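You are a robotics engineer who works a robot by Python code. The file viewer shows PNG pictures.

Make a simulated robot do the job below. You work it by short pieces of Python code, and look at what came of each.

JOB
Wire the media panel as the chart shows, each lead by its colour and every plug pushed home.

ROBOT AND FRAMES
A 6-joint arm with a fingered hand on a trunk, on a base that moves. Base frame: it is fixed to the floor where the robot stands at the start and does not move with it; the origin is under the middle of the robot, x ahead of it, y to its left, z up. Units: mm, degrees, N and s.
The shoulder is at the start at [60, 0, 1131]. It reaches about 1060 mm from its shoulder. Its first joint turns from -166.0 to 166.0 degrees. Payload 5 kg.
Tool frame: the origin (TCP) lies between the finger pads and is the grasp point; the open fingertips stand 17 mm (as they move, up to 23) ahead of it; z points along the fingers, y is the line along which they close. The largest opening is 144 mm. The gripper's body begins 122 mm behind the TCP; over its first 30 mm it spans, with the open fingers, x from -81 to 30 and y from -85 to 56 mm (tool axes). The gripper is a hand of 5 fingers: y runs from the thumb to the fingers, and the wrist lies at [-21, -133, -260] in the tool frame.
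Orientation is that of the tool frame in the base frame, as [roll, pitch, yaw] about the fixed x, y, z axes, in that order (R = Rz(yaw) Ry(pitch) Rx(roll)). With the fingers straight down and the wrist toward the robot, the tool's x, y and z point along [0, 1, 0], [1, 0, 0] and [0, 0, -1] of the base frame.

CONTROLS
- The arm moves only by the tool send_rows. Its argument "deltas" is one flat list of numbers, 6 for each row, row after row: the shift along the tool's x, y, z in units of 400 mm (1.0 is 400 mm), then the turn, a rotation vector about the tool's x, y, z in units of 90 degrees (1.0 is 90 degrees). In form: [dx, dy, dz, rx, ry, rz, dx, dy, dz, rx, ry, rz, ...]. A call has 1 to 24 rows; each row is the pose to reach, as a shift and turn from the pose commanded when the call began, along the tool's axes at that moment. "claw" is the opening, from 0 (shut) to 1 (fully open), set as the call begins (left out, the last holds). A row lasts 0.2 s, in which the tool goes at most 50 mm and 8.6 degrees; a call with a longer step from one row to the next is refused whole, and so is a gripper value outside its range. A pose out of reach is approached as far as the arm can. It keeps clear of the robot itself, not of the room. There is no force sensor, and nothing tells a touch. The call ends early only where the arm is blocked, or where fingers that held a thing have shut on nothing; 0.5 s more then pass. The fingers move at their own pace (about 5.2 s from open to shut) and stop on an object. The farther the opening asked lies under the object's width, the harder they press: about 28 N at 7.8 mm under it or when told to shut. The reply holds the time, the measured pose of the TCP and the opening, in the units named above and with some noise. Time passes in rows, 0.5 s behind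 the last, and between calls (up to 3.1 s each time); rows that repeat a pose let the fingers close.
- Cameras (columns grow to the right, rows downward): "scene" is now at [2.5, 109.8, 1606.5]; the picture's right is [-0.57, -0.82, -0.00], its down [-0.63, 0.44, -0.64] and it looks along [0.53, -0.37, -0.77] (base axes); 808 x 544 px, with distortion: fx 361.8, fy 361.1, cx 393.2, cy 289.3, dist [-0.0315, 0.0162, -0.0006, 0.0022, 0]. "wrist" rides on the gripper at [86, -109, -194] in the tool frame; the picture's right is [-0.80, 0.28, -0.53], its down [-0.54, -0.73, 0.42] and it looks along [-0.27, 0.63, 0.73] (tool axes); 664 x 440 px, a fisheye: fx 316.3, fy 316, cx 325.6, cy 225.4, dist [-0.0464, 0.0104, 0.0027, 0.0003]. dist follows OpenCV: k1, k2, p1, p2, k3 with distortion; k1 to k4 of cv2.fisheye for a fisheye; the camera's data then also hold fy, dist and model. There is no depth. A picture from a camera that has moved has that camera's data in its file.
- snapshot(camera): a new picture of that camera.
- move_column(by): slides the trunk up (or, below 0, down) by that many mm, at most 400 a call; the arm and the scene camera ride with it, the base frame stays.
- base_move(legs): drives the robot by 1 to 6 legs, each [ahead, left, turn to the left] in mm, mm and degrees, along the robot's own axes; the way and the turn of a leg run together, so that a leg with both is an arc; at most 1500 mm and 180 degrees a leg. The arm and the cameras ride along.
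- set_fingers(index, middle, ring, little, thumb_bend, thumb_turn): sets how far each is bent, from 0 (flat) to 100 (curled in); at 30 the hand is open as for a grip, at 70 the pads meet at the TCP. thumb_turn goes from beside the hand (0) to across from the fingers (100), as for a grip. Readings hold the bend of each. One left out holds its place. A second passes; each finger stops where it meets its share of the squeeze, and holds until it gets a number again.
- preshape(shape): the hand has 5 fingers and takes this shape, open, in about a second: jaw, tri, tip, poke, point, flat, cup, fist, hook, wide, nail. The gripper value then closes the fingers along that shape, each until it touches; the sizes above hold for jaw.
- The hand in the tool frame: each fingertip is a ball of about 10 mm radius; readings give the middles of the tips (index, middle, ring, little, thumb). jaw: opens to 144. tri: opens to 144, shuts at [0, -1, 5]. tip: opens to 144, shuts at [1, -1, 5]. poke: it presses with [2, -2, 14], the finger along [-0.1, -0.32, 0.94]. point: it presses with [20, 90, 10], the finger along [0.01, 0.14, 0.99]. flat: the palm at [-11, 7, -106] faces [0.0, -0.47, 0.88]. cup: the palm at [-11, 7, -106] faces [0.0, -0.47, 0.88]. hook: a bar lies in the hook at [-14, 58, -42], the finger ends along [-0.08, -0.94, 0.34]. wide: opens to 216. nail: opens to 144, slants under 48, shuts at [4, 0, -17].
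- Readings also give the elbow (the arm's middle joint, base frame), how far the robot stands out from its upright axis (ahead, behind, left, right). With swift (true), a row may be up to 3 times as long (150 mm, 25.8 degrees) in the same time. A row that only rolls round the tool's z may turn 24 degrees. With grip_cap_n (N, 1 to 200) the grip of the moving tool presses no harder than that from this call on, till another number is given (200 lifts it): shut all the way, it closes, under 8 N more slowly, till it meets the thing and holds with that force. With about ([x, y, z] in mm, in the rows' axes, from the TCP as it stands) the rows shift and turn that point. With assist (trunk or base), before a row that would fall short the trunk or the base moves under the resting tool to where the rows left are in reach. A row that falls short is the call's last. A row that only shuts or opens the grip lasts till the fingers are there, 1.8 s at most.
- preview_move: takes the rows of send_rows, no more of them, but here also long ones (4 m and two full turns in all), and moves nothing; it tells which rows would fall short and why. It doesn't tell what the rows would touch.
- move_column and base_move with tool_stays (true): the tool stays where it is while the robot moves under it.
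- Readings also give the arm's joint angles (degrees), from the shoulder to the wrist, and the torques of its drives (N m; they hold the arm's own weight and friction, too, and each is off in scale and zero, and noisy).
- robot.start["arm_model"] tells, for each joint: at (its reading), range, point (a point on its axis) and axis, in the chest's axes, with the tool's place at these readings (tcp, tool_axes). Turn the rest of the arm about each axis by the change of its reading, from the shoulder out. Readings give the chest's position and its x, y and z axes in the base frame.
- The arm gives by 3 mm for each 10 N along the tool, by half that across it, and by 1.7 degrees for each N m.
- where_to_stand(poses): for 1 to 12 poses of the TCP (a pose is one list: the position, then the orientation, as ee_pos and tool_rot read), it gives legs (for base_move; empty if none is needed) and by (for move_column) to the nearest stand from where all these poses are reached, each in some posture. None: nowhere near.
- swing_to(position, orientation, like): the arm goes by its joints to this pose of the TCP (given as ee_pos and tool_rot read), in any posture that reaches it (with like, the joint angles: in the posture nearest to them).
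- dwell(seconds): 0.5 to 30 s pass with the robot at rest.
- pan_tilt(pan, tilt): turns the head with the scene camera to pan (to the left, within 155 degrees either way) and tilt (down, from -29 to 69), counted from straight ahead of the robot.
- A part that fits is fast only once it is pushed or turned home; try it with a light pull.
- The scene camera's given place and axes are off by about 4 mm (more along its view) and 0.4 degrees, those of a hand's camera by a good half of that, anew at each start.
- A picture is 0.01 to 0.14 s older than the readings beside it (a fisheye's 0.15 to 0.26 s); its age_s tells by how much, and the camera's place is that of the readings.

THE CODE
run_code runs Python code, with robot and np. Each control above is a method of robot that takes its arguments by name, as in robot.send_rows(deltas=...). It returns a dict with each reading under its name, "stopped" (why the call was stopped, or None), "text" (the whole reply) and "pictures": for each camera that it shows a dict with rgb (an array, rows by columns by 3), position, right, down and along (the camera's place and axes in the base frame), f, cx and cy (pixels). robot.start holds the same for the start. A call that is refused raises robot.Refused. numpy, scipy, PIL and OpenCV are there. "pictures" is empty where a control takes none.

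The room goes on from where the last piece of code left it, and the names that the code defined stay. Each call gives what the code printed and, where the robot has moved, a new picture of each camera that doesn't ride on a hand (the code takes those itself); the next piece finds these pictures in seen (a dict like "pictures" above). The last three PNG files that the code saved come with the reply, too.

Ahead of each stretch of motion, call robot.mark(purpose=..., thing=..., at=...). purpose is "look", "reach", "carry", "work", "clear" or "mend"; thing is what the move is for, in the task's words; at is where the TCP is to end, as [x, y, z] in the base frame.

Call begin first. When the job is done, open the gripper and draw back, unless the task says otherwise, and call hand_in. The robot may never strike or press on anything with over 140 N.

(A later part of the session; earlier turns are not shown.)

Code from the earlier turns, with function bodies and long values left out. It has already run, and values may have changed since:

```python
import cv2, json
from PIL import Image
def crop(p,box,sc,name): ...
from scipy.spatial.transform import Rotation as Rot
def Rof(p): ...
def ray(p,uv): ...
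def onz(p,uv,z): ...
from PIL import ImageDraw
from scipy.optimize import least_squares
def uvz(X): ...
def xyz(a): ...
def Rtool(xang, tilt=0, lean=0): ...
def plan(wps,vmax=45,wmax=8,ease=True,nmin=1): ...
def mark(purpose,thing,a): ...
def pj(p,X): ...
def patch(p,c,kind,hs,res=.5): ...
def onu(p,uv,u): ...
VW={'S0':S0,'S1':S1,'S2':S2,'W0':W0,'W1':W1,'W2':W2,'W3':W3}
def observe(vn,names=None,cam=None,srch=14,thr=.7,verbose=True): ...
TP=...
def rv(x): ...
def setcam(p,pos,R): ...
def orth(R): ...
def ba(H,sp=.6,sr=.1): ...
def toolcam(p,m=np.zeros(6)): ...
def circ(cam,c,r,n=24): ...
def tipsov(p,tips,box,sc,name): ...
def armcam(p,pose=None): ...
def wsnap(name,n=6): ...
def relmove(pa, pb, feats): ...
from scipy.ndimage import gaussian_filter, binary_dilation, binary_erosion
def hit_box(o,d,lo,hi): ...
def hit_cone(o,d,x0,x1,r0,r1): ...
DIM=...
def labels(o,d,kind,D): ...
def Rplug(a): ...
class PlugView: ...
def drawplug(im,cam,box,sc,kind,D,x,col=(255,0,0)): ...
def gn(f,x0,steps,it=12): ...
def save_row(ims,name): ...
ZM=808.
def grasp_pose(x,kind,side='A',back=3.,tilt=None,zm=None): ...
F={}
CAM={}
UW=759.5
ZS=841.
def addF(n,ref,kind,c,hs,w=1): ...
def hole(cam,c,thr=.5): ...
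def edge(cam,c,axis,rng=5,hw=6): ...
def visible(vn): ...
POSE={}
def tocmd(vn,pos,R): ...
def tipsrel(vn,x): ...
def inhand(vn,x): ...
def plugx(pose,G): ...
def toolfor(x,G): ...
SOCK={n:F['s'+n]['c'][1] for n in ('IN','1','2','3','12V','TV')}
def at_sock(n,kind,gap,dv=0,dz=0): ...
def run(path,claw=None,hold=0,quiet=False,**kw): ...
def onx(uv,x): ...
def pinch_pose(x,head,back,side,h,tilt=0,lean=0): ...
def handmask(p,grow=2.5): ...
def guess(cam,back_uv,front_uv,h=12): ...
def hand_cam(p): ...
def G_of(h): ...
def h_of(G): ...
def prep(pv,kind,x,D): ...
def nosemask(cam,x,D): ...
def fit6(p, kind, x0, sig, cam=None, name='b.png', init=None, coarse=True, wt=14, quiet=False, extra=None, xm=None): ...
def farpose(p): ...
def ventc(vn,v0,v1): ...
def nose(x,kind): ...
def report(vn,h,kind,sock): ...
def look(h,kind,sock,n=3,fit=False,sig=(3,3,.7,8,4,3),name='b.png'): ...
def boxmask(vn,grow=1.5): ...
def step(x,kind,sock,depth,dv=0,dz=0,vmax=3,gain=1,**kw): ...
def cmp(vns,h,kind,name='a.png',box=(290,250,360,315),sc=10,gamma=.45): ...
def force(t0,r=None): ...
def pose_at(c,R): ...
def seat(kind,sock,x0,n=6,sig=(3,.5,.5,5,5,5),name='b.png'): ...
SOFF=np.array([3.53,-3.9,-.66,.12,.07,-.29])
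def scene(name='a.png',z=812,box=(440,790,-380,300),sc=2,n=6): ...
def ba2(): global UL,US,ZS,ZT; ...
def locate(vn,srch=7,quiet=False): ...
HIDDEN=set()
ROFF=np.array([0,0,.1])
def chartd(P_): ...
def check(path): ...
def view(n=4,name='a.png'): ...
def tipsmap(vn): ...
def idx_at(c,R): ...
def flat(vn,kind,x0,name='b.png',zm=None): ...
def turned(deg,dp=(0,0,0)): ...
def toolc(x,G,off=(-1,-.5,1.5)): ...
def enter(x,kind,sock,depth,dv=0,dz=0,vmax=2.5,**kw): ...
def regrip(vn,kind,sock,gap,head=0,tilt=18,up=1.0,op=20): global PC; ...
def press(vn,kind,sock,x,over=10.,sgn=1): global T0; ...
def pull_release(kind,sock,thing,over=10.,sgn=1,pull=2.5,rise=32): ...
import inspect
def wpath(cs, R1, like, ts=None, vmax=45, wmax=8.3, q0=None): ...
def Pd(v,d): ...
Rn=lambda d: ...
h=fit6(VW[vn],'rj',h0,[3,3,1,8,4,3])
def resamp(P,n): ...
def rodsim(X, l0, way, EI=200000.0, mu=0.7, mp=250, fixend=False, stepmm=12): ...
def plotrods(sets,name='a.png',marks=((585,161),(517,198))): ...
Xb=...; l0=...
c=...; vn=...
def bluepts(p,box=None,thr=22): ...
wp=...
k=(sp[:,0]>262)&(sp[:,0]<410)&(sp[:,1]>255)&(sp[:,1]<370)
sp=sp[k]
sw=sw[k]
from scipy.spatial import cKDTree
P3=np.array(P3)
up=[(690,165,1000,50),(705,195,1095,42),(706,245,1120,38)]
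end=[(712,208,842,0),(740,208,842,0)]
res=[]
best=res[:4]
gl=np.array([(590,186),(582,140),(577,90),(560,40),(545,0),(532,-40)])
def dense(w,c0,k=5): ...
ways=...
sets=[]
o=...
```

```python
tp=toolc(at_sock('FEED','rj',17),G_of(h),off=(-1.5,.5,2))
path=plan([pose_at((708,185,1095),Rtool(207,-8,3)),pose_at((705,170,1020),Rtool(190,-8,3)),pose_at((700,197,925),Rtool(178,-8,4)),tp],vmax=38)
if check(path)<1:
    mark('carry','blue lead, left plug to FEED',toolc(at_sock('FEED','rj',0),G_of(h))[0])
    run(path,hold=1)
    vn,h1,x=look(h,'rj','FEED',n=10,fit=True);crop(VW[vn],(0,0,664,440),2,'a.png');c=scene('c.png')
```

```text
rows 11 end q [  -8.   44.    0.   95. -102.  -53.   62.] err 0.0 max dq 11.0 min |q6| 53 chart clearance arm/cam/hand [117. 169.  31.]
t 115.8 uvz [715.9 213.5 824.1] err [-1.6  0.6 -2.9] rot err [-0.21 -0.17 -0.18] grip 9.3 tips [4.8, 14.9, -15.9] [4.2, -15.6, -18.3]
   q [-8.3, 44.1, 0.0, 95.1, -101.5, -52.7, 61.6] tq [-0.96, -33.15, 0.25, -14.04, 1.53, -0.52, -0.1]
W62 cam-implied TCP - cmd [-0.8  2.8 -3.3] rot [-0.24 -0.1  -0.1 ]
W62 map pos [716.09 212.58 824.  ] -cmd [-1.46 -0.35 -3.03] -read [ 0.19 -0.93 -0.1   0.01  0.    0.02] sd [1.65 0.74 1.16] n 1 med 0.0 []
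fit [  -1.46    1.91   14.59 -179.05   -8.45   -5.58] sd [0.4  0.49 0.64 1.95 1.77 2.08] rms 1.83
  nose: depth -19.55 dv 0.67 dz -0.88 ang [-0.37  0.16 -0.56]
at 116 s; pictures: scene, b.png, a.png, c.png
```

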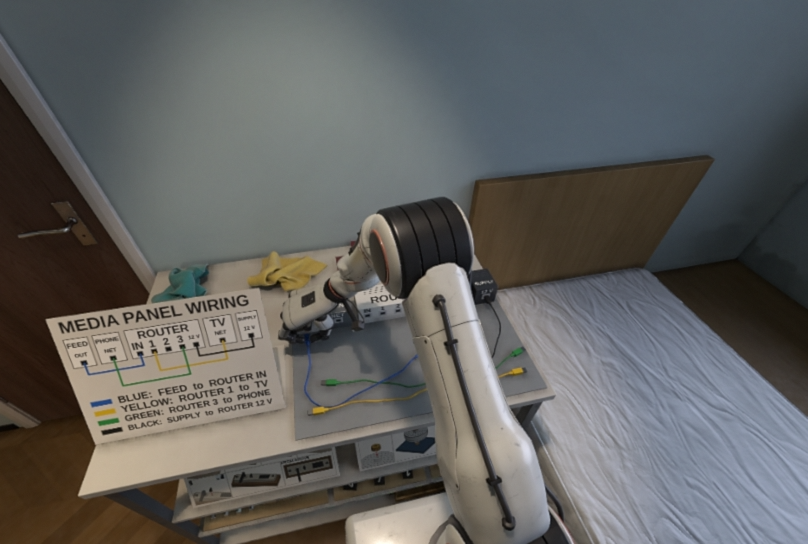

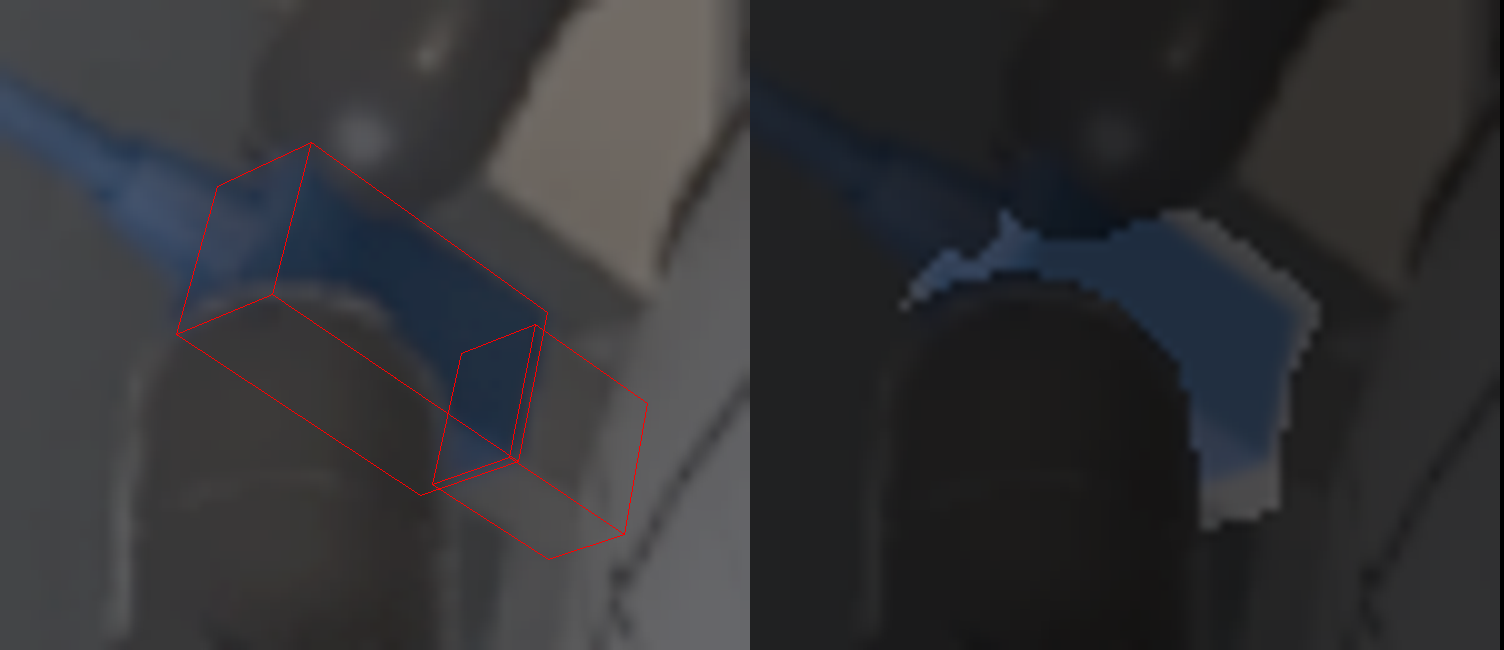

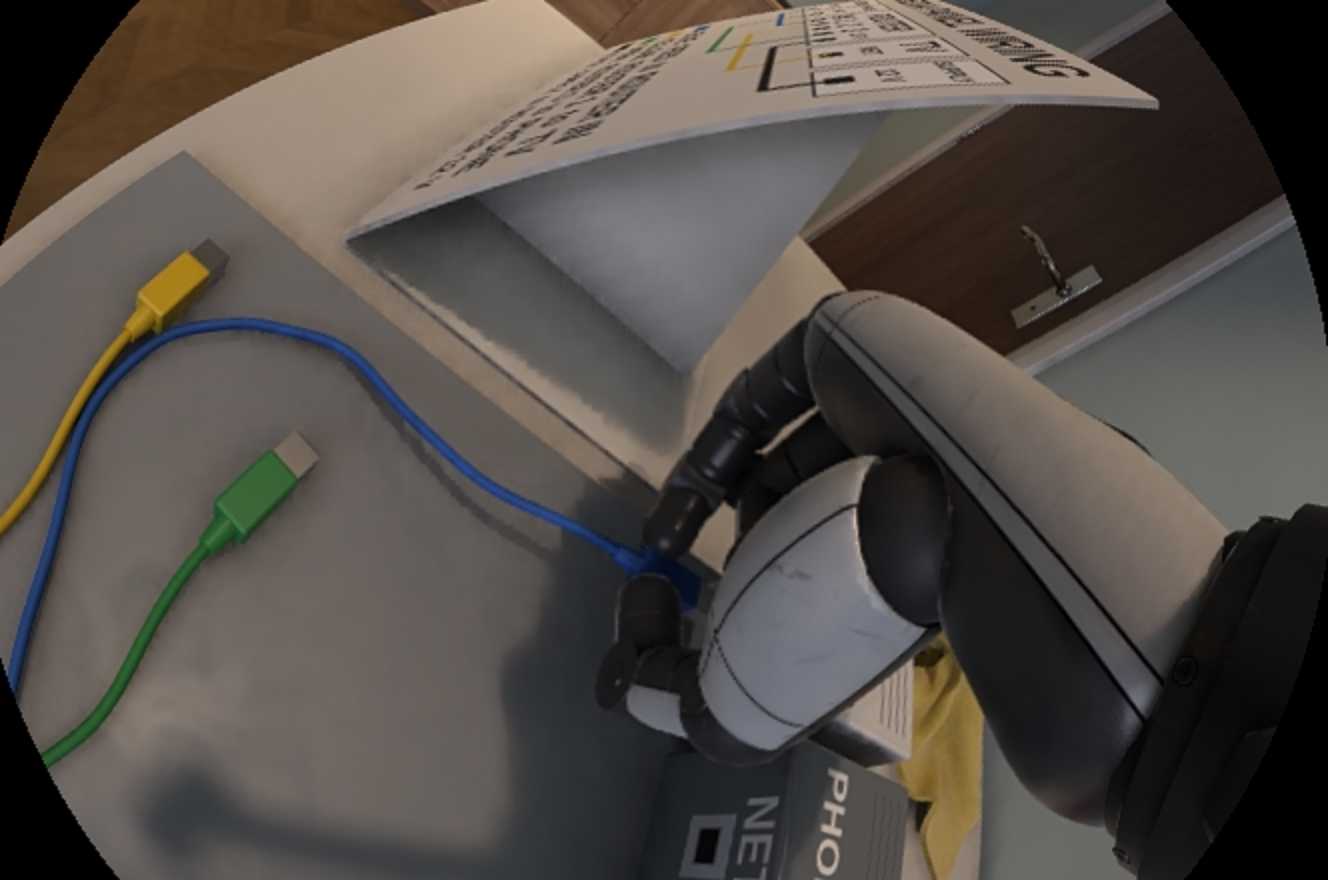

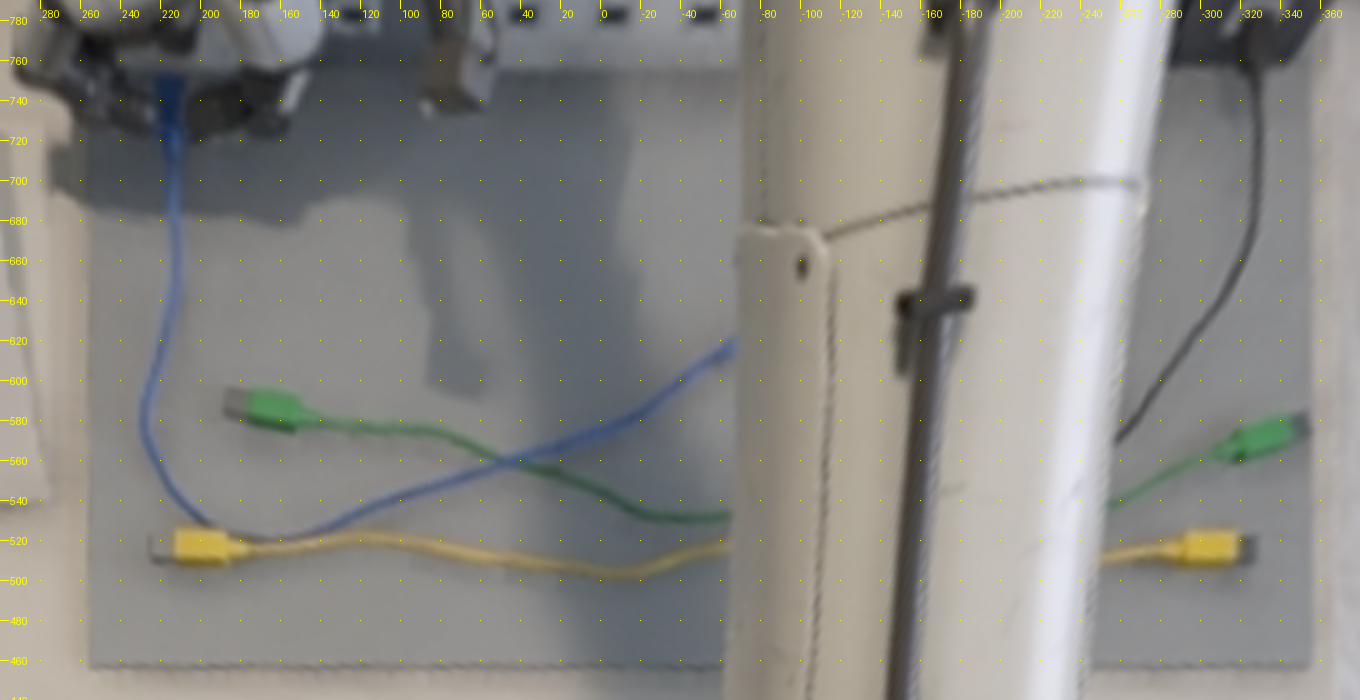

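```python
def ov(vn,box,sc,name,gamma=.5,cam=None,extra=None):
    cam=cam or CAM[vn];im=Image.fromarray((255*(VW[vn]['rgb']/255.)**gamma).astype(np.uint8)).crop(box);im=im.resize((im.width*sc,im.height*sc),Image.BICUBIC);raw=np.array(im);d=ImageDraw.Draw(im);T=lambda P:[tuple(a) for a in(pj(cam,xyz(P))+.5-box[:2])*sc]
    for n in F:
        q=T([F[n]['c']])[0];d.ellipse([q[0]-2,q[1]-2,q[0]+2,q[1]+2],fill=(255,0,0));d.text(q,n,fill=(255,255,0))
    for s,v in SOCK.items(): d.line(T([(UW-.55,v+a*6.65,ZS+b*4.65) for a,b in((1,1),(1,-1),(-1,-1),(-1,1),(1,1))]),fill=(0,255,0))
    if extra: extra(d,T)
    save_row([raw,np.array(im)],name)
ov(vn,(310,270,470,440),5,'a.png')
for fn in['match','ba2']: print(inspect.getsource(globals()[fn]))
print({n:(F[n]['ref'],F[n]['hs'],F[n]['w'],F[n]['kind']) for n in['PH','ON','pvl','fvr','fD','sPHONE','wNET','sFEED']})
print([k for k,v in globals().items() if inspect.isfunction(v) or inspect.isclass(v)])
```

```text
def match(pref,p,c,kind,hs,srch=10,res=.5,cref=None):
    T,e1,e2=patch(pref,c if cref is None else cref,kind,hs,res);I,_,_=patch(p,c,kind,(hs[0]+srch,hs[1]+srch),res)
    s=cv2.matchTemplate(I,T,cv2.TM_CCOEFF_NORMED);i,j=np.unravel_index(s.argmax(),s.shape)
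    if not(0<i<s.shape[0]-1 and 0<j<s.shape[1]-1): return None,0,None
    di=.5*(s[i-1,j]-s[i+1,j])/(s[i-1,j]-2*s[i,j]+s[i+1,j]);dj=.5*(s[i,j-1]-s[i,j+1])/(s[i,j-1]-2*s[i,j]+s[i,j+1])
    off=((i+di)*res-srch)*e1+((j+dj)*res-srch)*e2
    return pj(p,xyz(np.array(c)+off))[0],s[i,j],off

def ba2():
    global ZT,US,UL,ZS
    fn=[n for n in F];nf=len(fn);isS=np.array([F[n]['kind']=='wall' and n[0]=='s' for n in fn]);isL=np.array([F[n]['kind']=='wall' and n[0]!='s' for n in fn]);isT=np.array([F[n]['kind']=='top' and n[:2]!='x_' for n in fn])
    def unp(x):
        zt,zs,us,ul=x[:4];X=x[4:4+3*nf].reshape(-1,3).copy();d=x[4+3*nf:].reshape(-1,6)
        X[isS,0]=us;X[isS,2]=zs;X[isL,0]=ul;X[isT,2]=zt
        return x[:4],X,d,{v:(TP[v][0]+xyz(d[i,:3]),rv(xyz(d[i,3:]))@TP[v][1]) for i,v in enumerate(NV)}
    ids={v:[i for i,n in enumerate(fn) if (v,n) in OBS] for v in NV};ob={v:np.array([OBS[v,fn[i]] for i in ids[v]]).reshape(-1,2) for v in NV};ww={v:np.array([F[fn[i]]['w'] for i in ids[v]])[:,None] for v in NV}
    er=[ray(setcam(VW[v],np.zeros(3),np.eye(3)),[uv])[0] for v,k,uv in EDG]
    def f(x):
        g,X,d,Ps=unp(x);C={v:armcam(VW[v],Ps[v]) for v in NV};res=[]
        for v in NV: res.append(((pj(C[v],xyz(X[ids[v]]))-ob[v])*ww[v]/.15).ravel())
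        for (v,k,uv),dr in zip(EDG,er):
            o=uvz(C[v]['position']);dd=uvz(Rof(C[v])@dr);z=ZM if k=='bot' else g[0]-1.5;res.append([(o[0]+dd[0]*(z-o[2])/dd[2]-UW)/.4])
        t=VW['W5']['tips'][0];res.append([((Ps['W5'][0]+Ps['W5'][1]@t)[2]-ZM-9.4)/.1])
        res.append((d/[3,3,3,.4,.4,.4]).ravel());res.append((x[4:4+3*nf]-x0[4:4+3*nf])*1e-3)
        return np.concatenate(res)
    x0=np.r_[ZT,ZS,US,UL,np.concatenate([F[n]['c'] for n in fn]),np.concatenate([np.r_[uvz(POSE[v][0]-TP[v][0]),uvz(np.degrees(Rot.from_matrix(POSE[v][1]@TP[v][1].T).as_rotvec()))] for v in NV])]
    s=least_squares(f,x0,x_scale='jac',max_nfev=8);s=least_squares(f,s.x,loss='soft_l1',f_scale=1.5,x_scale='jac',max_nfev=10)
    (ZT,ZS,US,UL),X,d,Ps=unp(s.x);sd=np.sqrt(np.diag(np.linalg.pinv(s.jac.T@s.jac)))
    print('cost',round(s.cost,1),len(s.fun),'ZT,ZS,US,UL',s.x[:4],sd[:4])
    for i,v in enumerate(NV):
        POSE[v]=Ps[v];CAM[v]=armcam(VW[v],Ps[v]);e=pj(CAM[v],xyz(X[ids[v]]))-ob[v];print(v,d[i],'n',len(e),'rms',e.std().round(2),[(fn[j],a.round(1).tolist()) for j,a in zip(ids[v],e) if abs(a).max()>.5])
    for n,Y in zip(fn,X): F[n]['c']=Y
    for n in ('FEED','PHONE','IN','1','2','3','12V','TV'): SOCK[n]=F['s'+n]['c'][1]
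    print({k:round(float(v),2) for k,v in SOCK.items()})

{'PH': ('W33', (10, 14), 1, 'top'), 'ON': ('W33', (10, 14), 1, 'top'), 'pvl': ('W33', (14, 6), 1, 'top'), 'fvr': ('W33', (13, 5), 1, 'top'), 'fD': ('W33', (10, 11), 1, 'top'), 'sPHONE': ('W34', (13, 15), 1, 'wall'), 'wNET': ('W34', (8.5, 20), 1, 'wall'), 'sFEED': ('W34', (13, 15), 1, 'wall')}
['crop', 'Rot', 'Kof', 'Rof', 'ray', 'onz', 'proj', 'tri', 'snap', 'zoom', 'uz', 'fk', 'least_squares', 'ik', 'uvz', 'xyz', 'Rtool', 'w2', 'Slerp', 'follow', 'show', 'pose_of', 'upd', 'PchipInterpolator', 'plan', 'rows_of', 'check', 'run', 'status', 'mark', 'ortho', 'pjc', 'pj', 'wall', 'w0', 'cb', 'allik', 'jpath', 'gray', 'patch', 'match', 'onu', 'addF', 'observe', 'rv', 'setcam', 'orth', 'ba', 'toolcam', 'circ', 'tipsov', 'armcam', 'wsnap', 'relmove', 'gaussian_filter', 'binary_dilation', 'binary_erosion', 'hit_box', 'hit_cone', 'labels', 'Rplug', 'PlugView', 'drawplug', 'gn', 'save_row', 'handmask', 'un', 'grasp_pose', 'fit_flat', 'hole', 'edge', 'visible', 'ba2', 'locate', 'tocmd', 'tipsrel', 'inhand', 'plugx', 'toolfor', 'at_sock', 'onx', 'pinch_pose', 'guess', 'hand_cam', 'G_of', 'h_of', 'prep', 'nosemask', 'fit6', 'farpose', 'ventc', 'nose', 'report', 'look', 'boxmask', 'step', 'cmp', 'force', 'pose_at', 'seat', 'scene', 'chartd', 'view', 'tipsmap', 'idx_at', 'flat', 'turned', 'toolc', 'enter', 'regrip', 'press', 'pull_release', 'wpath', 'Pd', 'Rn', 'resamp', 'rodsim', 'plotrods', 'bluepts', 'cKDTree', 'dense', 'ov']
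at 116 s; pictures: a.png
```

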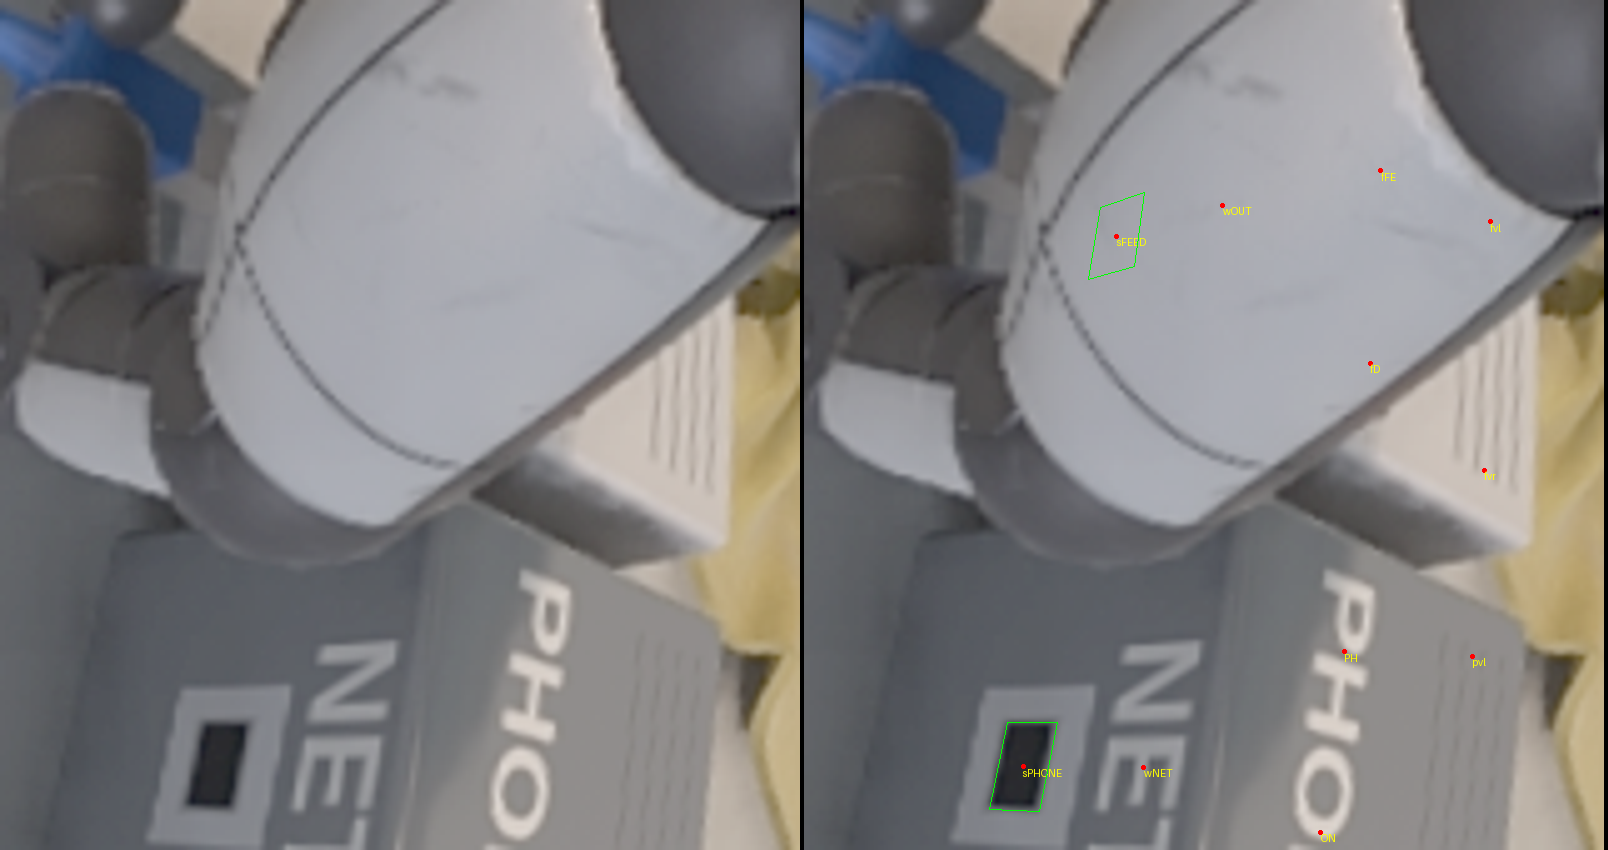

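```python
from scipy.ndimage import map_coordinates
_im=Image.new('L',(664,440));ImageDraw.Draw(_im).polygon([(318,255),(340,222),(368,184),(400,154),(412,141),(442,141),(490,167),(545,201),(585,220),(615,255),(664,248),(664,440),(540,440),(543,420),(505,405),(480,380),(468,328),(420,364),(400,379),(378,388),(355,385),(338,374),(312,364),(293,352),(295,325),(303,312),(305,292),(318,280)],fill=1)
_yy,_xx=np.mgrid[:440,:664];BADM=(np.array(_im)>0)|(np.hypot(_xx-325.6,_yy-225.4)>330)|(_yy>436)|(_yy<3)|(_xx<3)
def match2(vn,n,cam,srch=4):
    f=F[n];p=VW[vn];pr=CAM.get(f['ref'],VW[f['ref']]);c=np.array(f['c']);top=f['kind']=='top';o=uvz(cam['position']);d=(c-o)/np.linalg.norm(c-o)
    if (-d[2] if top else d[0])<.17: return None
    uv=pj(cam,xyz([c]))[0]
    if not(-5<uv[0]<669 and -5<uv[1]<445): return None
    cref=uvz(onz(pr,[f['uv']],c[2]))[0] if top else onu(pr,[f['uv']],c[0])[0]
    e1=np.array([1.,0,0]) if top else np.array([0,0,1.]);e2=np.array([0,1.,0]);hs=f['hs']
    q=pj(cam,xyz([c+a*hs[0]*e1+b*hs[1]*e2 for a in(-1,1) for b in(-1,1)]));x0,y0=np.floor(q.min(0)).astype(int)-2;x1,y1=np.ceil(q.max(0)).astype(int)+3
    S=3;gy,gx=np.mgrid[0:(y1-y0)*S,0:(x1-x0)*S];px=np.c_[x0+(gx.ravel()-1)/S,y0+(gy.ravel()-1)/S]
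    Pw=uvz(onz(cam,px,c[2])) if top else onu(cam,px,c[0]);ok=((abs((Pw-c)@e1)<hs[0])&(abs((Pw-c)@e2)<hs[1])).reshape(gx.shape)[1::S,1::S]
    r=pj(pr,xyz(Pw-c+cref));T=map_coordinates(pr['rgb'].mean(2),[r[:,1],r[:,0]],order=3,mode='nearest').reshape(gx.shape);T=gaussian_filter(T,.75*S)[1::S,1::S]
    Y,X=np.mgrid[y0:y1,x0:x1];full=ok.sum();ok&=(X>=0)&(X<664)&(Y>=0)&(Y<440);ok[ok]=~BADM[Y[ok],X[ok]]
    a=p['rgb'].astype(float);sat=binary_dilation((a.max(2)-a.min(2))>.38*a.max(2)+3,iterations=2);ok[ok]=~sat[Y[ok],X[ok]]
    if ok.sum()<max(50,.45*full): return None
    I=gaussian_filter(a.mean(2),.55);X,Y,T=X[ok],Y[ok],T[ok];B=np.c_[np.ones(len(X)),X-X.mean(),Y-Y.mean()];Q=np.linalg.qr(B)[0];pr_=lambda v:v-Q@(Q.T@v);T=pr_(T);T/=np.linalg.norm(T)
    best=(-1,0,0)
    for dy in range(-srch,srch+1):
        for dx in range(-srch,srch+1):
            v=pr_(I[np.clip(Y+dy,0,439),np.clip(X+dx,0,663)]);best=max(best,(v@T/np.linalg.norm(v),dx,dy))
    ya,xa=max(0,y0-12),max(0,x0-12);Is=I[ya:y1+12,xa:x1+12]
    def rs(s): v=pr_(map_coordinates(Is,[Y+s[1]-ya,X+s[0]-xa],order=3,mode='nearest'));return v/np.linalg.norm(v)-T
    s=least_squares(rs,np.array(best[1:],float)+.01,diff_step=None);ncc=1-s.cost
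    if ncc<.7 or abs(s.x).max()>srch+.5: return None
    C=np.linalg.inv(s.jac.T@s.jac)*2*s.cost/len(X)*12+.1**2*np.eye(2)
    return uv+s.x,np.linalg.cholesky(np.linalg.inv(C)).T,ncc
OB2={}
def obs2(vn,srch=4,verbose=True):
    out=[]
    for n in F:
        if n in HIDDEN or n=='x_sock': continue
        m=match2(vn,n,CAM[vn],srch);OB2.pop((vn,n),None)
        if m: OB2[vn,n]=m;out.append((n,round(float(m[2]),2),(m[0]-pj(CAM[vn],xyz([F[n]['c']]))[0]).round(1).tolist()))
    if verbose: print(vn,out)
VS=['W33','W34','W35','W36','W39','W40','W55','W56','W58','W59','W60','W61','W62']
for v in VS: obs2(v,6)
```

```text
W33 [('T', 0.99, [0.2, -0.0]), ('E', 0.99, [0.1, -0.0]), ('R2', 0.93, [0.1, -0.0]), ('rv', 0.98, [-0.1, 0.1]), ('tvl', 0.96, [0.0, -0.1]), ('tvr', 0.96, [-0.3, 0.2]), ('tT', 0.99, [-0.1, -0.1]), ('tV', 0.99, [-0.0, -0.1]), ('SU', 0.98, [-0.1, -0.1]), ('PP', 0.98, [-0.1, -0.1]), ('svl', 0.85, [-0.2, -0.2]), ('R1', 1.0, [-0.1, 0.1]), ('O', 1.0, [-0.0, 0.0]), ('U', 0.99, [-0.0, 0.0]), ('rvl', 0.99, [0.2, -0.2]), ('sIN', 0.98, [-0.2, 0.3]), ('PH', 1.0, [0.0, -0.0]), ('ON', 1.0, [0.0, -0.0]), ('pE', 1.0, [-0.0, 0.0]), ('pvl', 0.99, [0.0, -0.0]), ('pvr', 0.99, [-0.0, 0.0]), ('fD', 1.0, [-0.0, -0.0]), ('fvr', 0.99, [-0.0, 0.0]), ('sFEED', 1.0, [0.4, 0.2]), ('sPHONE', 0.88, [0.3, -0.0]), ('wNET', 0.95, [0.1, 0.2]), ('wIN', 0.97, [0.1, 0.1])]
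W34 [('T', 0.99, [0.3, 0.1]), ('E', 0.99, [0.3, 0.1]), ('rv', 0.84, [-0.1, -0.2]), ('R1', 1.0, [-0.0, -0.0]), ('O', 1.0, [0.0, 0.0]), ('U', 0.99, [0.1, 0.1]), ('rvl', 0.96, [-0.3, -0.3]), ('sIN', 1.0, [0.1, -0.1]), ('s1', 1.0, [0.1, -0.0]), ('s2', 1.0, [0.3, 0.1]), ('PH', 1.0, [0.0, -0.0]), ('ON', 1.0, [-0.0, 0.0]), ('pE', 0.99, [-0.0, -0.0]), ('pvl', 0.96, [0.3, -0.1]), ('pvr', 0.95, [-0.3, -0.3]), ('fD', 1.0, [0.0, 0.0]), ('fvr', 0.96, [0.2, -0.1]), ('fFE', 0.99, [0.0, 0.0]), ('fvl', 0.97, [0.1, -0.1]), ('sFEED', 1.0, [-0.0, 0.0]), ('sPHONE', 1.0, [0.0, -0.0]), ('wOUT', 1.0, [-0.0, -0.0]), ('wNET', 1.0, [-0.0, -0.0]), ('wIN', 1.0, [-0.0, -0.0]), ('w1', 1.0, [0.0, 0.1]), ('w2', 0.98, [0.1, 0.1])]
W35 [('T', 0.99, [0.2, 0.0]), ('E', 0.99, [0.1, 0.0]), ('R2', 0.91, [0.1, -0.0]), ('rv', 0.95, [0.2, 0.1]), ('tvl', 0.9, [0.4, -0.2]), ('tT', 0.99, [-0.0, -0.0]), ('tV', 0.99, [0.1, -0.0]), ('R1', 1.0, [-0.1, 0.1]), ('O', 1.0, [-0.0, 0.1]), ('U', 1.0, [-0.0, 0.0]), ('rvl', 0.97, [-0.0, -0.1]), ('PH', 1.0, [-0.1, -0.0]), ('ON', 1.0, [-0.1, 0.0]), ('pE', 1.0, [-0.1, 0.0]), ('pvl', 0.98, [-0.1, -0.0]), ('pvr', 0.97, [0.0, -0.1]), ('fD', 1.0, [-0.0, -0.1]), ('fvr', 0.96, [0.1, -0.0]), ('fFE', 1.0, [0.0, -0.0]), ('fvl', 0.99, [0.0, -0.0]), ('sFEED', 0.99, [0.1, 0.1]), ('sPHONE', 0.85, [-0.2, 0.1]), ('wOUT', 0.99, [0.2, 0.1]), ('wNET', 0.97, [0.1, 0.2]), ('wIN', 0.93, [0.1, -0.3])]
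W36 [('T', 0.98, [0.3, 0.1]), ('R2', 0.92, [0.2, 0.2]), ('rv', 0.87, [-0.2, -0.1]), ('tT', 0.98, [0.1, 0.0]), ('tV', 0.98, [0.2, 0.2]), ('R1', 1.0, [-0.0, 0.0]), ('O', 1.0, [0.0, 0.0]), ('U', 0.99, [0.0, 0.0]), ('rvl', 0.93, [-0.1, -0.1]), ('sIN', 1.0, [0.1, -0.0]), ('PH', 1.0, [-0.1, -0.0]), ('ON', 1.0, [-0.0, 0.0]), ('pE', 0.99, [-0.0, 0.0]), ('pvl', 0.96, [-0.3, -0.1]), ('pvr', 0.93, [-0.2, -0.2]), ('fD', 1.0, [-0.0, -0.0]), ('fvr', 0.97, [-0.2, -0.1]), ('fFE', 1.0, [-0.0, 0.0]), ('fvl', 0.98, [0.2, -0.0]), ('sFEED', 1.0, [0.1, 0.0]), ('sPHONE', 0.99, [0.0, -0.0]), ('wOUT', 1.0, [0.1, -0.0]), ('wNET', 0.99, [0.1, 0.0]), ('wIN', 0.99, [0.0, -0.0])]
W39 [('rvl', 0.94, [0.4, 0.1]), ('PH', 1.0, [-0.0, 0.0]), ('ON', 0.99, [-0.0, -0.0]), ('pE', 0.99, [-0.0, 0.0]), ('pvl', 0.94, [0.2, -0.0]), ('pvr', 0.95, [-0.1, -0.2]), ('fD', 1.0, [-0.0, -0.0]), ('fvr', 0.97, [0.0, -0.1]), ('fFE', 1.0, [-0.0, -0.0]), ('fvl', 0.99, [-0.1, -0.1]), ('sFEED', 1.0, [0.0, -0.0]), ('sPHONE', 0.99, [-0.1, 0.0]), ('wOUT', 1.0, [0.1, -0.0]), ('wNET', 0.99, [0.1, 0.0])]
W40 [('rvl', 0.93, [0.5, 0.2]), ('PH', 0.99, [0.0, 0.0]), ('ON', 0.99, [-0.0, -0.0]), ('pE', 0.99, [-0.0, -0.0]), ('pvl', 0.94, [0.4, 0.1]), ('pvr', 0.95, [-0.1, -0.2]), ('fD', 1.0, [-0.0, -0.0]), ('fvr', 0.97, [-0.0, -0.0]), ('fFE', 1.0, [-0.0, -0.0]), ('fvl', 0.98, [0.1, -0.0]), ('sFEED', 1.0, [0.0, 0.0]), ('sPHONE', 0.99, [0.0, 0.0]), ('wOUT', 0.99, [0.1, -0.0]), ('wNET', 0.99, [0.1, 0.0])]
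W55 [('fFE', 0.99, [-0.1, 0.1]), ('sFEED', 0.94, [-0.5, -0.2]), ('sPHONE', 0.98, [-0.1, -0.0]), ('wOUT', 0.96, [0.3, -0.2]), ('wNET', 0.97, [0.0, 0.0])]
W56 [('fFE', 0.98, [-0.1, 0.1]), ('sFEED', 0.96, [0.5, -0.1]), ('sPHONE', 0.99, [0.9, -0.3]), ('wOUT', 0.98, [0.2, -0.1])]
W58 [('fD', 0.99, [-0.0, 0.2]), ('fFE', 0.98, [-0.0, 0.0]), ('sFEED', 0.95, [0.6, -0.2]), ('sPHONE', 0.99, [0.6, 0.6]), ('wOUT', 0.97, [0.2, -0.0])]
W59 [('fFE', 0.97, [0.1, -0.1]), ('sFEED', 0.96, [-0.0, 0.1]), ('sPHONE', 0.98, [4.6, -2.5]), ('wOUT', 0.94, [1.7, -0.3])]
W60 [('fFE', 0.99, [-0.0, 0.0]), ('sFEED', 0.97, [-0.4, -0.3]), ('sPHONE', 0.97, [-0.0, -0.0]), ('wOUT', 0.88, [0.5, -0.3]), ('wNET', 0.97, [0.3, 0.1])]
W61 [('PH', 0.99, [0.0, 0.0]), ('ON', 0.99, [0.0, 0.0]), ('pE', 1.0, [-0.0, 0.0]), ('pvl', 0.87, [-0.1, 0.2]), ('fD', 0.99, [0.0, 0.0]), ('fvr', 0.97, [-0.0, 0.0]), ('fFE', 1.0, [-0.0, -0.0]), ('fvl', 0.99, [0.0, 0.0])]
W62 [('PH', 0.98, [-0.1, -0.1]), ('ON', 1.0, [-0.2, 0.1]), ('pvl', 0.88, [0.2, -0.4]), ('fvr', 0.95, [0.3, -0.3]), ('sPHONE', 0.99, [-0.4, -0.2]), ('wNET', 0.99, [-0.4, -0.3])]
at 116 s; pictures: none, as the robot has not moved
```

```python
LM={'gL':np.array([586,161,813,80,0,0.]),'yL':np.array([518,197.5,813,90.4,0,0.])}
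def obsLM(v,names=None):
    for n in names or LM:
        uv=pj(CAM[v],xyz([LM[n][:3]]))[0].astype(int)
        if not(25<uv[0]<640 and 25<uv[1]<415) or BADM[uv[1]-12:uv[1]+12,uv[0]-12:uv[0]+12].any(): continue
        xx_=fit6(VW[v],'rj',LM[n],[8,8,0,3,0,0],cam=CAM[v],name=None,quiet=True);OB2[v,n]=(pj(CAM[v],xyz([xx_[:3]]))[0],np.eye(2)/.22,1);print(v,n,xx_[[0,1,3]])
for v in VS[6:]: obsLM(v)
def dof(v): return np.r_[uvz(POSE[v][0]-TP[v][0]),uvz(np.degrees(Rot.from_matrix(POSE[v][1]@TP[v][1].T).as_rotvec()))]
def ba3(VS,apply=False):
    ns=sorted({k[1] for k in OB2 if k[0] in VS});X0=np.array([F[n]['c'] if n in F else LM[n][:3] for n in ns]);sg=np.array([([.25,.25,.05] if F[n]['kind']=='top' else [.1,.25,.15]) if n in F else [9,9,.4] for n in ns])
    ids={v:[i for i,n in enumerate(ns) if (v,n) in OB2] for v in VS};ob={v:np.array([OB2[v,ns[i]][0] for i in ids[v]]) for v in VS};W={v:np.array([OB2[v,ns[i]][1] for i in ids[v]]) for v in VS};nv=6*len(VS)
    def f(y):
        X=X0+y[nv:].reshape(-1,3);r=[y[nv:]/sg.ravel()]
        for i,v in enumerate(VS):
            d=y[6*i:6*i+6];r+=[np.einsum('nij,nj->ni',W[v],pj(armcam(VW[v],Pd(v,d)),xyz(X[ids[v]]))-ob[v]).ravel(),d[:3]/2.5,(d[3:]-ROFF)/[.35,.35,.6]]
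        return np.concatenate(r)
    s=least_squares(f,np.r_[np.concatenate([dof(v) for v in VS]),np.zeros(X0.size)],max_nfev=6);s=least_squares(f,s.x,loss='soft_l1',f_scale=1.5,max_nfev=10);sd=np.sqrt(np.diag(np.linalg.inv(s.jac.T@s.jac)));X=X0+s.x[nv:].reshape(-1,3);print('cost',s.cost,len(s.fun)-len(s.x))
    for i,v in enumerate(VS):
        d=s.x[6*i:6*i+6];e=pj(armcam(VW[v],Pd(v,d)),xyz(X[ids[v]]))-ob[v];print(v,d,'sd',sd[6*i:6*i+3],[(ns[j],a.round(1).tolist()) for j,a in zip(ids[v],e) if abs(a).max()>.35])
        if apply: POSE[v]=Pd(v,d);CAM[v]=armcam(VW[v],POSE[v])
    for n,a,b in zip(ns,X,X0):
        if n in LM or n[0]=='s' or abs(a-b).max()>.2: print(n,a,a-b)
        if apply:
            if n in LM: LM[n][:3]=a
            else: F[n]['c']=a
ba3(VS,True);x=report(vn,h1,'rj','FEED')
```

```text
W55 gL [585.45 161.03  80.18]
W55 yL [516.84 197.9   90.35]
W56 gL [586.79 161.26  79.88]
W56 yL [519.23 197.68  90.62]
W58 gL [586.56 160.2   80.35]
W58 yL [518.52 196.4   90.91]
W59 gL [586.7  168.11  79.35]
W59 yL [518.92 195.72  92.89]
W60 gL [584.64 161.5   80.05]
W60 yL [515.8  198.5   89.86]
W61 gL [584.8  162.48  79.16]
W61 yL [516.46 198.36  88.7 ]
W62 gL [584.14 163.68  78.37]
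W62 yL [516.69 199.75  89.52]
cost 126.56270972729074 362
W33 [ 0.18 -1.03  0.27 -0.07  0.14  0.29] sd [0.09 0.07 0.17] []
W34 [ 3.09 -0.85  0.16  0.16 -0.   -0.91] sd [0.14 0.11 0.21] [('rvl', [0.4, 0.2])]
W35 [ 0.66 -1.83  0.43 -0.07  0.25  0.16] sd [0.1  0.11 0.18] []
W36 [ 0.6  -1.51 -0.14 -0.15  0.08  0.3 ] sd [0.16 0.11 0.22] []
W39 [ 1.89 -2.7  -0.43 -0.06  0.15  0.18] sd [0.21 0.13 0.22] []
W40 [ 1.04 -1.37 -4.25  0.01  0.14  0.21] sd [0.19 0.14 0.26] []
W55 [ 0.83 -1.06 -0.27  0.24 -0.11  0.3 ] sd [0.13 0.35 0.27] [('sFEED', [0.4, -0.0])]
W56 [-1.3  -1.22  3.76  0.16 -0.09  0.75] sd [0.16 0.39 0.24] []
W58 [ 0.26 -0.74  1.69  0.06 -0.18  0.31] sd [0.16 0.37 0.22] [('sFEED', [-0.5, 0.3])]
W59 [-0.57 -0.78 -0.59 -0.06 -0.25  0.02] sd [0.2  0.52 0.39] [('gL', [-0.5, -0.5]), ('sFEED', [1.7, -0.6]), ('yL', [7.3, 1.8])]
W60 [-0.04 -1.26 -3.34  0.2  -0.15  0.3 ] sd [0.12 0.32 0.31] [('sFEED', [0.4, 0.0])]
W61 [ 0.52 -2.48 -2.66 -0.08 -0.2   0.26] sd [0.85 1.19 0.57] []
W62 [ 0.84 -1.12 -0.65  0.03  0.08  0.39] sd [0.29 0.13 0.29] [('fvr', [-0.0, 0.4]), ('pvl', [-0.0, 0.6])]
gL [585.04 162.85 811.79] [-0.96  1.85 -1.21]
s1 [758.96  -3.22 839.39] [ 0.   -0.05  0.03]
s2 [758.93 -46.98 839.39] [-0.03 -0.2   0.03]
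sFEED [758.92 208.53 839.46] [-0.03 -0.03  0.09]
sIN [758.95  40.6  839.42] [-0.01  0.07  0.06]
sPHONE [758.93 122.19 839.49] [-0.03  0.05  0.13]
svl [ 822.75 -288.14  871.45] [ 0.08 -0.    0.  ]
wOUT [759.23 208.45 860.2 ] [-0.06 -0.03  0.22]
yL [517.52 198.13 813.01] [-0.48  0.63  0.01]
  nose: depth -18.86 dv 0.63 dz -1.46 ang [-0.    0.09 -0.55]
at 116 s; pictures: none, as the robot has not moved
```

```python
def matcorner(v,c0):
    cam=CAM[v];g=gaussian_filter(VW[v]['rgb'].astype(float)[...,0]*1.0,.5);L=[]
    for ax,al in((0,(0,-1)),(1,(1,0))):
        P=[]
        for s in np.arange(5,50,2.):
            t=np.arange(-7,7.01,.2);Q=np.array(c0)+np.array([al[0]*s,al[1]*s,0])+t[:,None]*np.eye(3)[ax];uv=pj(cam,xyz(Q));pr=map_coordinates(g,[uv[:,1],uv[:,0]],order=3);dp=np.gradient(pr)*(-1 if ax==0 else 1);i=dp.argmax();w=np.maximum(dp-.5*dp[i],0)*(abs(t-t[i])<4);P.append((s,(w*t).sum()/w.sum()))
        P=np.array(P);L.append(np.median(P[:,1]))
    return np.array(c0)+[L[0],L[1],0]
LM['mc']=np.array([458,257,808,0,0,0.])
for v in VS[6:]:
    q=matcorner(v,LM['mc'][:3]);print(v,q);OB2[v,'mc']=(pj(CAM[v],xyz([q]))[0],np.eye(2)/.2,1)
OB2.pop(('W62','gL'));OB2.pop(('W62','yL'));obsLM('W59',['gL','yL'])
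for v in VS[6:]: obs2(v,3,False)
OB2.pop(('W59','sFEED'),None)
ba3(VS,True);x=report(vn,h1,'rj','FEED')
for n in('gL','yL'): print(fit6(VW[vn],'rj',LM[n],[8,8,5,3,0,0],cam=CAM[vn],name=None,quiet=True),fit6(VW[vn],'rj',np.r_[LM[n][:2],813,LM[n][3:]],[8,8,0,3,0,0],cam=CAM[vn],name=None,quiet=True))
```

```text
W55 [463.98 253.37 808.  ]
W56 [464.06 252.68 808.  ]
W58 [464.06 252.69 808.  ]
W59 [464.67 253.3  808.  ]
W60 [463.74 253.7  808.  ]
W61 [462.9  255.68 808.  ]
W62 [463.59 253.5  808.  ]
W59 gL [585.37 163.46  79.64]
W59 yL [518.77 198.68  89.87]
cost 53.68818780694798 370
W33 [ 0.13 -1.    0.39 -0.06  0.21  0.29] sd [0.09 0.07 0.17] []
W34 [ 3.04 -0.81  0.25  0.15  0.02 -0.93] sd [0.13 0.11 0.2 ] [('rvl', [0.4, 0.1])]
W35 [ 0.62 -1.8   0.52 -0.07  0.31  0.15] sd [0.1  0.11 0.18] []
W36 [ 0.57 -1.47 -0.06 -0.15  0.11  0.29] sd [0.16 0.11 0.22] []
W39 [ 1.88 -2.67 -0.38 -0.07  0.17  0.17] sd [0.2  0.13 0.22] []
W40 [ 1.03 -1.34 -4.19  0.01  0.17  0.21] sd [0.19 0.14 0.26] []
W55 [ 0.83 -1.   -0.22  0.24 -0.07  0.31] sd [0.14 0.35 0.27] [('sFEED', [0.5, -0.0])]
W56 [-1.31 -1.12  3.81  0.15 -0.05  0.72] sd [0.16 0.38 0.25] []
W58 [ 0.25 -0.66  1.75  0.05 -0.16  0.26] sd [0.16 0.37 0.22] [('sFEED', [-0.5, 0.2])]
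W59 [-0.77 -1.37 -0.28  0.06 -0.16  0.15] sd [0.14 0.37 0.28] [('mc', [0.3, 0.4])]
W60 [-0.04 -1.19 -3.3   0.19 -0.12  0.3 ] sd [0.12 0.3  0.31] [('sFEED', [0.4, 0.0])]
W61 [ 0.36 -2.35 -2.62 -0.12 -0.23  0.28] sd [0.84 1.16 0.57] [('mc', [-0.5, 0.0])]
W62 [ 0.74 -1.06 -0.44  0.03  0.15  0.35] sd [0.3  0.13 0.26] [('fvr', [-0.0, 0.4]), ('pvl', [-0.0, 0.5])]
gL [585.13 162.64 812.06] [ 0.09 -0.21  0.26]
mc [462.41 254.93 807.17] [ 4.41 -2.07 -0.83]
s1 [758.96  -3.24 839.41] [ 0.   -0.02  0.01]
s2 [758.92 -47.06 839.4 ] [-0.01 -0.07  0.01]
sFEED [758.9  208.56 839.53] [-0.03  0.03  0.08]
sIN [758.93  40.63 839.47] [-0.02  0.03  0.04]
sPHONE [758.9  122.22 839.54] [-0.03  0.04  0.05]
svl [ 822.8  -288.14  871.46] [ 0.05 -0.    0.  ]
yL [517.54 198.44 813.06] [0.02 0.32 0.04]
  nose: depth -18.95 dv 0.68 dz -1.28 ang [-0.04  0.01 -0.54]
[584.64 166.38 805.41  78.59   0.     0.  ] [584.93 162.78 813.    78.68   0.     0.  ]
[518.19 197.23 815.16  89.77   0.     0.  ] [517.23 198.65 813.    89.83   0.     0.  ]
at 116 s; pictures: none, as the robot has not moved
```

```python
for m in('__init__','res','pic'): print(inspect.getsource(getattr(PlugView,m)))
print([m for m in dir(PlugView) if m[0]!='_']);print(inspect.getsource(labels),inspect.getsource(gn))
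x59=flat('W59','rj',[671,172,813,59.5,0,0],name=None);print(h_of(inhand('W59',x59)))
```

```text
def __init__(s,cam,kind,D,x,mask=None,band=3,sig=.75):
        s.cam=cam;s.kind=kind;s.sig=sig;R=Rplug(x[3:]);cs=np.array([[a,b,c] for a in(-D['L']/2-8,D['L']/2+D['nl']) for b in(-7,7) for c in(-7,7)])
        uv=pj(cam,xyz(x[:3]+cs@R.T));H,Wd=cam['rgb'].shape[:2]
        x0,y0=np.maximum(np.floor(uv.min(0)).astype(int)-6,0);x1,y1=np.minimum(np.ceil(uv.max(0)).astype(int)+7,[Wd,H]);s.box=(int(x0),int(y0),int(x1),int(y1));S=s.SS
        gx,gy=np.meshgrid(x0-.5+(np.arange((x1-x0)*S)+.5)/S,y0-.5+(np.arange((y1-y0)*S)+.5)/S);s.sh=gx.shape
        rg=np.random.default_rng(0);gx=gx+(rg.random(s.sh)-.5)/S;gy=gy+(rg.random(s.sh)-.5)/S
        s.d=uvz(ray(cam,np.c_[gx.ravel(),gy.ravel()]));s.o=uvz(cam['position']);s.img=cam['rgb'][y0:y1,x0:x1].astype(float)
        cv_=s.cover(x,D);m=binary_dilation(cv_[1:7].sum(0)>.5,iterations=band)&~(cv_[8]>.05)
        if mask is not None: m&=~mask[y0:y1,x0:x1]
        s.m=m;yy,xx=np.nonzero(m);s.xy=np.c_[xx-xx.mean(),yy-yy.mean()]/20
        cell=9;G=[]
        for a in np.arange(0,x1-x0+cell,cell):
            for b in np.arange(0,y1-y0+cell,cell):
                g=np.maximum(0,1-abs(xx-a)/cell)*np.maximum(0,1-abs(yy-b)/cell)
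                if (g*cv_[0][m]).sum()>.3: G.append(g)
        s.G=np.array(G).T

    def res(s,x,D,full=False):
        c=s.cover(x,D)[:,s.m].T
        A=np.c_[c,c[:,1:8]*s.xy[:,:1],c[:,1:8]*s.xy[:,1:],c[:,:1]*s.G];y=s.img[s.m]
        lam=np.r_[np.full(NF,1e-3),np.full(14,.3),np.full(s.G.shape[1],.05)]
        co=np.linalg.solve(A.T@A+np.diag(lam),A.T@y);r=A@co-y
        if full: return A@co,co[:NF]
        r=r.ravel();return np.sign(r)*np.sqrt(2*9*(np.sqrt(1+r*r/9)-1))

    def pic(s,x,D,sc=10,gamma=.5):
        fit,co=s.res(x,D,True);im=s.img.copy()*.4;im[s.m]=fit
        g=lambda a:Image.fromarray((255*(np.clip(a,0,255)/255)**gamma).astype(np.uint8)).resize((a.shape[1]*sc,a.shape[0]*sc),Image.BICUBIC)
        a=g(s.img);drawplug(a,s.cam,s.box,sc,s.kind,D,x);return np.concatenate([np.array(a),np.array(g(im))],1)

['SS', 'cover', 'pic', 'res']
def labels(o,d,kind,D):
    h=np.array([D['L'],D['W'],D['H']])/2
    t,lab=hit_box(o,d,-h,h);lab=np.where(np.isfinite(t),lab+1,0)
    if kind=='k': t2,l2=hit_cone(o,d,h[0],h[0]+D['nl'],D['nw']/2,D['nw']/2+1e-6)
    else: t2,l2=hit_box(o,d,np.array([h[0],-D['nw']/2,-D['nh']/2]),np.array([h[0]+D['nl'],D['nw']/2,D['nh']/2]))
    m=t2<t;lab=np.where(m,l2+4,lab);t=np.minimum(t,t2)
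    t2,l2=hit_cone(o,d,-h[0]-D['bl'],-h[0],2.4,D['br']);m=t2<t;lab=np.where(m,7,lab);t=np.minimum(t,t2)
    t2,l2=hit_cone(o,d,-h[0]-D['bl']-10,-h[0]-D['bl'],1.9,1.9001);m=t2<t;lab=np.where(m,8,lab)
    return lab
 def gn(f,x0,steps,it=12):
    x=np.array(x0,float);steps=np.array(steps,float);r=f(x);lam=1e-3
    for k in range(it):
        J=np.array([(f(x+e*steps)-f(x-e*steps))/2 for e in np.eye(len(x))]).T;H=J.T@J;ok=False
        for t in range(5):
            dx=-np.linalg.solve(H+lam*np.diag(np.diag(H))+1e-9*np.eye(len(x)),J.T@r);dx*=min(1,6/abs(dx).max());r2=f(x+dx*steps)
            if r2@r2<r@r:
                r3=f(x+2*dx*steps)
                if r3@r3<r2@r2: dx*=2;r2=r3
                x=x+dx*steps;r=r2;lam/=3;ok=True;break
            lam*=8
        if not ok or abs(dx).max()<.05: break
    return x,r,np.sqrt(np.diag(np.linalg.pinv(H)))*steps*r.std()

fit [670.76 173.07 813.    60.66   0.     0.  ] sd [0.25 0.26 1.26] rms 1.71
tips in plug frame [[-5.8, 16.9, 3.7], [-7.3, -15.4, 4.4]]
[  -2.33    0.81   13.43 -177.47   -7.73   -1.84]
at 116 s; pictures: none, as the robot has not moved
```

```python
print([k for k in VW if k[0]!='W'],SOFF)
# multi-view size calibration
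items=[('gL',['W55','W56','W58','W59','W60'],np.r_[LM['gL'][:3],80,0,0]),('g2',['W62'],np.array([584.9,162.8,813,78.6,0,0])),('bL',['W55','W56','W58'],np.array([670.7,172.3,813,59.5,0,0])),('yL',['W55','W56','W58','W60','W62'],np.r_[LM['yL'][:3],90,0,0])]
D0=dict(DIM['rj']);keys=['L','W','H','nl','nw','nh'];PV=[]
for nm,vs,x0 in items:
    for v in vs:
        xx_=fit6(VW[v],'rj',np.r_[x0[:2],813,x0[3:]],[8,8,0,3,0,0],cam=CAM[v],name=None,quiet=True)
        pv=prep(PlugView(CAM[v],'rj',D0,xx_,handmask(VW[v],1.8),band=3,sig=.7),'rj',xx_,D0)
        def f(y):
            z=xx_.copy();z[[0,1,3]]=y[:3];return np.r_[pv.res(z,{**D0,**dict(zip(keys,y[3:]))}),3*(y[3:]-[D0[k] for k in keys])]
        y,r_,sd=gn(f,np.r_[xx_[[0,1,3]],[D0[k] for k in keys]],[.2,.2,.8]+[.25]*6);print(nm,v,y,r_.std().round(2))
```

```text
['S0', 'S1', 'S2'] [ 3.53 -3.9  -0.66  0.12  0.07 -0.29]
gL W55 [585.98 161.82  80.    24.38  12.63  10.12  11.44  11.97   7.18] 1.33
gL W56 [586.   161.51  80.29  24.64  12.68  10.18  11.98  12.13   7.49] 1.33
gL W58 [585.99 161.58  80.17  24.63  12.61  10.3   11.94  12.02   7.47] 1.33
gL W59 [585.88 161.98  79.99  24.5   12.74  10.1   11.99  11.98   7.48] 1.28
gL W60 [585.83 161.75  80.09  24.34  12.68  10.15  12.15  11.68   7.54] 1.35
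g2 W62 [585.28 162.59  79.74  24.15  12.07  10.84  10.96  12.01   7.58] 1.48
bL W55 [670.53 172.48  58.76  23.84  13.23   9.93  12.5   11.62   7.74] 1.24
bL W56 [670.4  172.52  58.7   23.98  13.58  10.19  11.43  12.05   7.92] 1.24
bL W58 [670.31 172.61  59.5   23.97  13.16  10.23  12.12  12.31   7.15] 1.4
yL W55 [517.62 198.55  90.55  25.17  12.64  10.31  11.05  12.04   7.15] 2.2
yL W56 [517.59 198.63  90.97  24.98  12.85  10.21  11.18  12.57   6.86] 2.18
yL W58 [517.69 198.5   90.76  24.66  12.74  10.15  11.9   11.88   7.27] 2.11
yL W60 [517.51 198.85  90.07  24.75  12.54  10.03  11.42  12.74   7.26] 2.23
yL W62 [517.76 198.36  89.66  25.13  12.11  10.34  10.4   11.51  10.82] 2.0
at 116 s; pictures: none, as the robot has not moved
```

```python
def scenecal(p,excl=None,verbose=True):
    # refine scene camera on map marks
    cam=setcam(p,p['position']+xyz(SOFF[:3]),rv(xyz(SOFF[3:]))@orth(Rof(p)));return cam
c=scene('c.png',n=30)
def wallimg(cam,uu,v0,v1,z0,z1,sc):
    zz,vv=np.meshgrid(z1-(np.arange(int((z1-z0)*sc))+.5)/sc,v1-(np.arange(int((v1-v0)*sc))+.5)/sc,indexing='ij');m=pj(cam,xyz(np.c_[np.full(zz.size,uu),vv.ravel(),zz.ravel()])).reshape(*zz.shape,2).astype(np.float32);return cv2.remap((255*(cam['rgb']/255.)**.6).astype(np.uint8),m[...,0],m[...,1],cv2.INTER_CUBIC)
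h2=h1.copy();h2[:3]+=np.array([-.37,-.48,-.79])*(h1[2]-12.6)/.79
box=(290,322,325,352);ims=[]
for hh in(h1,h2):
    xx_=report(vn,hh,'rj','FEED');im=Image.fromarray((255*(c['rgb']/255.)**.5).astype(np.uint8)).crop(box).resize((700,600),Image.BICUBIC);drawplug(im,c,np.array(box),20,'rj',DIM['rj'],xx_);ims.append(np.array(im))
save_row(ims,'a.png')
ims=[]
for xx_ in([585.3,162.4,813,79.5,0,0],[517.6,198.5,813,90,0,0]):
    q=pj(c,xyz([xx_[:3]]))[0].astype(int);box=(q[0]-17,q[1]-15,q[0]+18,q[1]+15);im=Image.fromarray((255*(c['rgb']/255.)**.8).astype(np.uint8)).crop(box).resize((700,600),Image.BICUBIC);drawplug(im,c,np.array(box),20,'rj',DIM['rj'],np.array(xx_));ims.append(np.array(im))
save_row(ims,'b.png')
VW['S3']=c;CAM['S3']=c;print(matcorner('S3',LM['mc'][:3]),LM['mc'])
ov('S3',(330,285,410,330),10,'c.png',gamma=.8)
```

```text
nose: depth -18.95 dv 0.68 dz -1.28 ang [-0.04  0.01 -0.54]
  nose: depth -17.71 dv 2.02 dz -3.00 ang [-0.04  0.01 -0.54]
[456.62 257.32 807.17] [462.41 254.93 807.17   0.     0.     0.  ]
at 116 s; pictures: a.png, b.png, c.png
```

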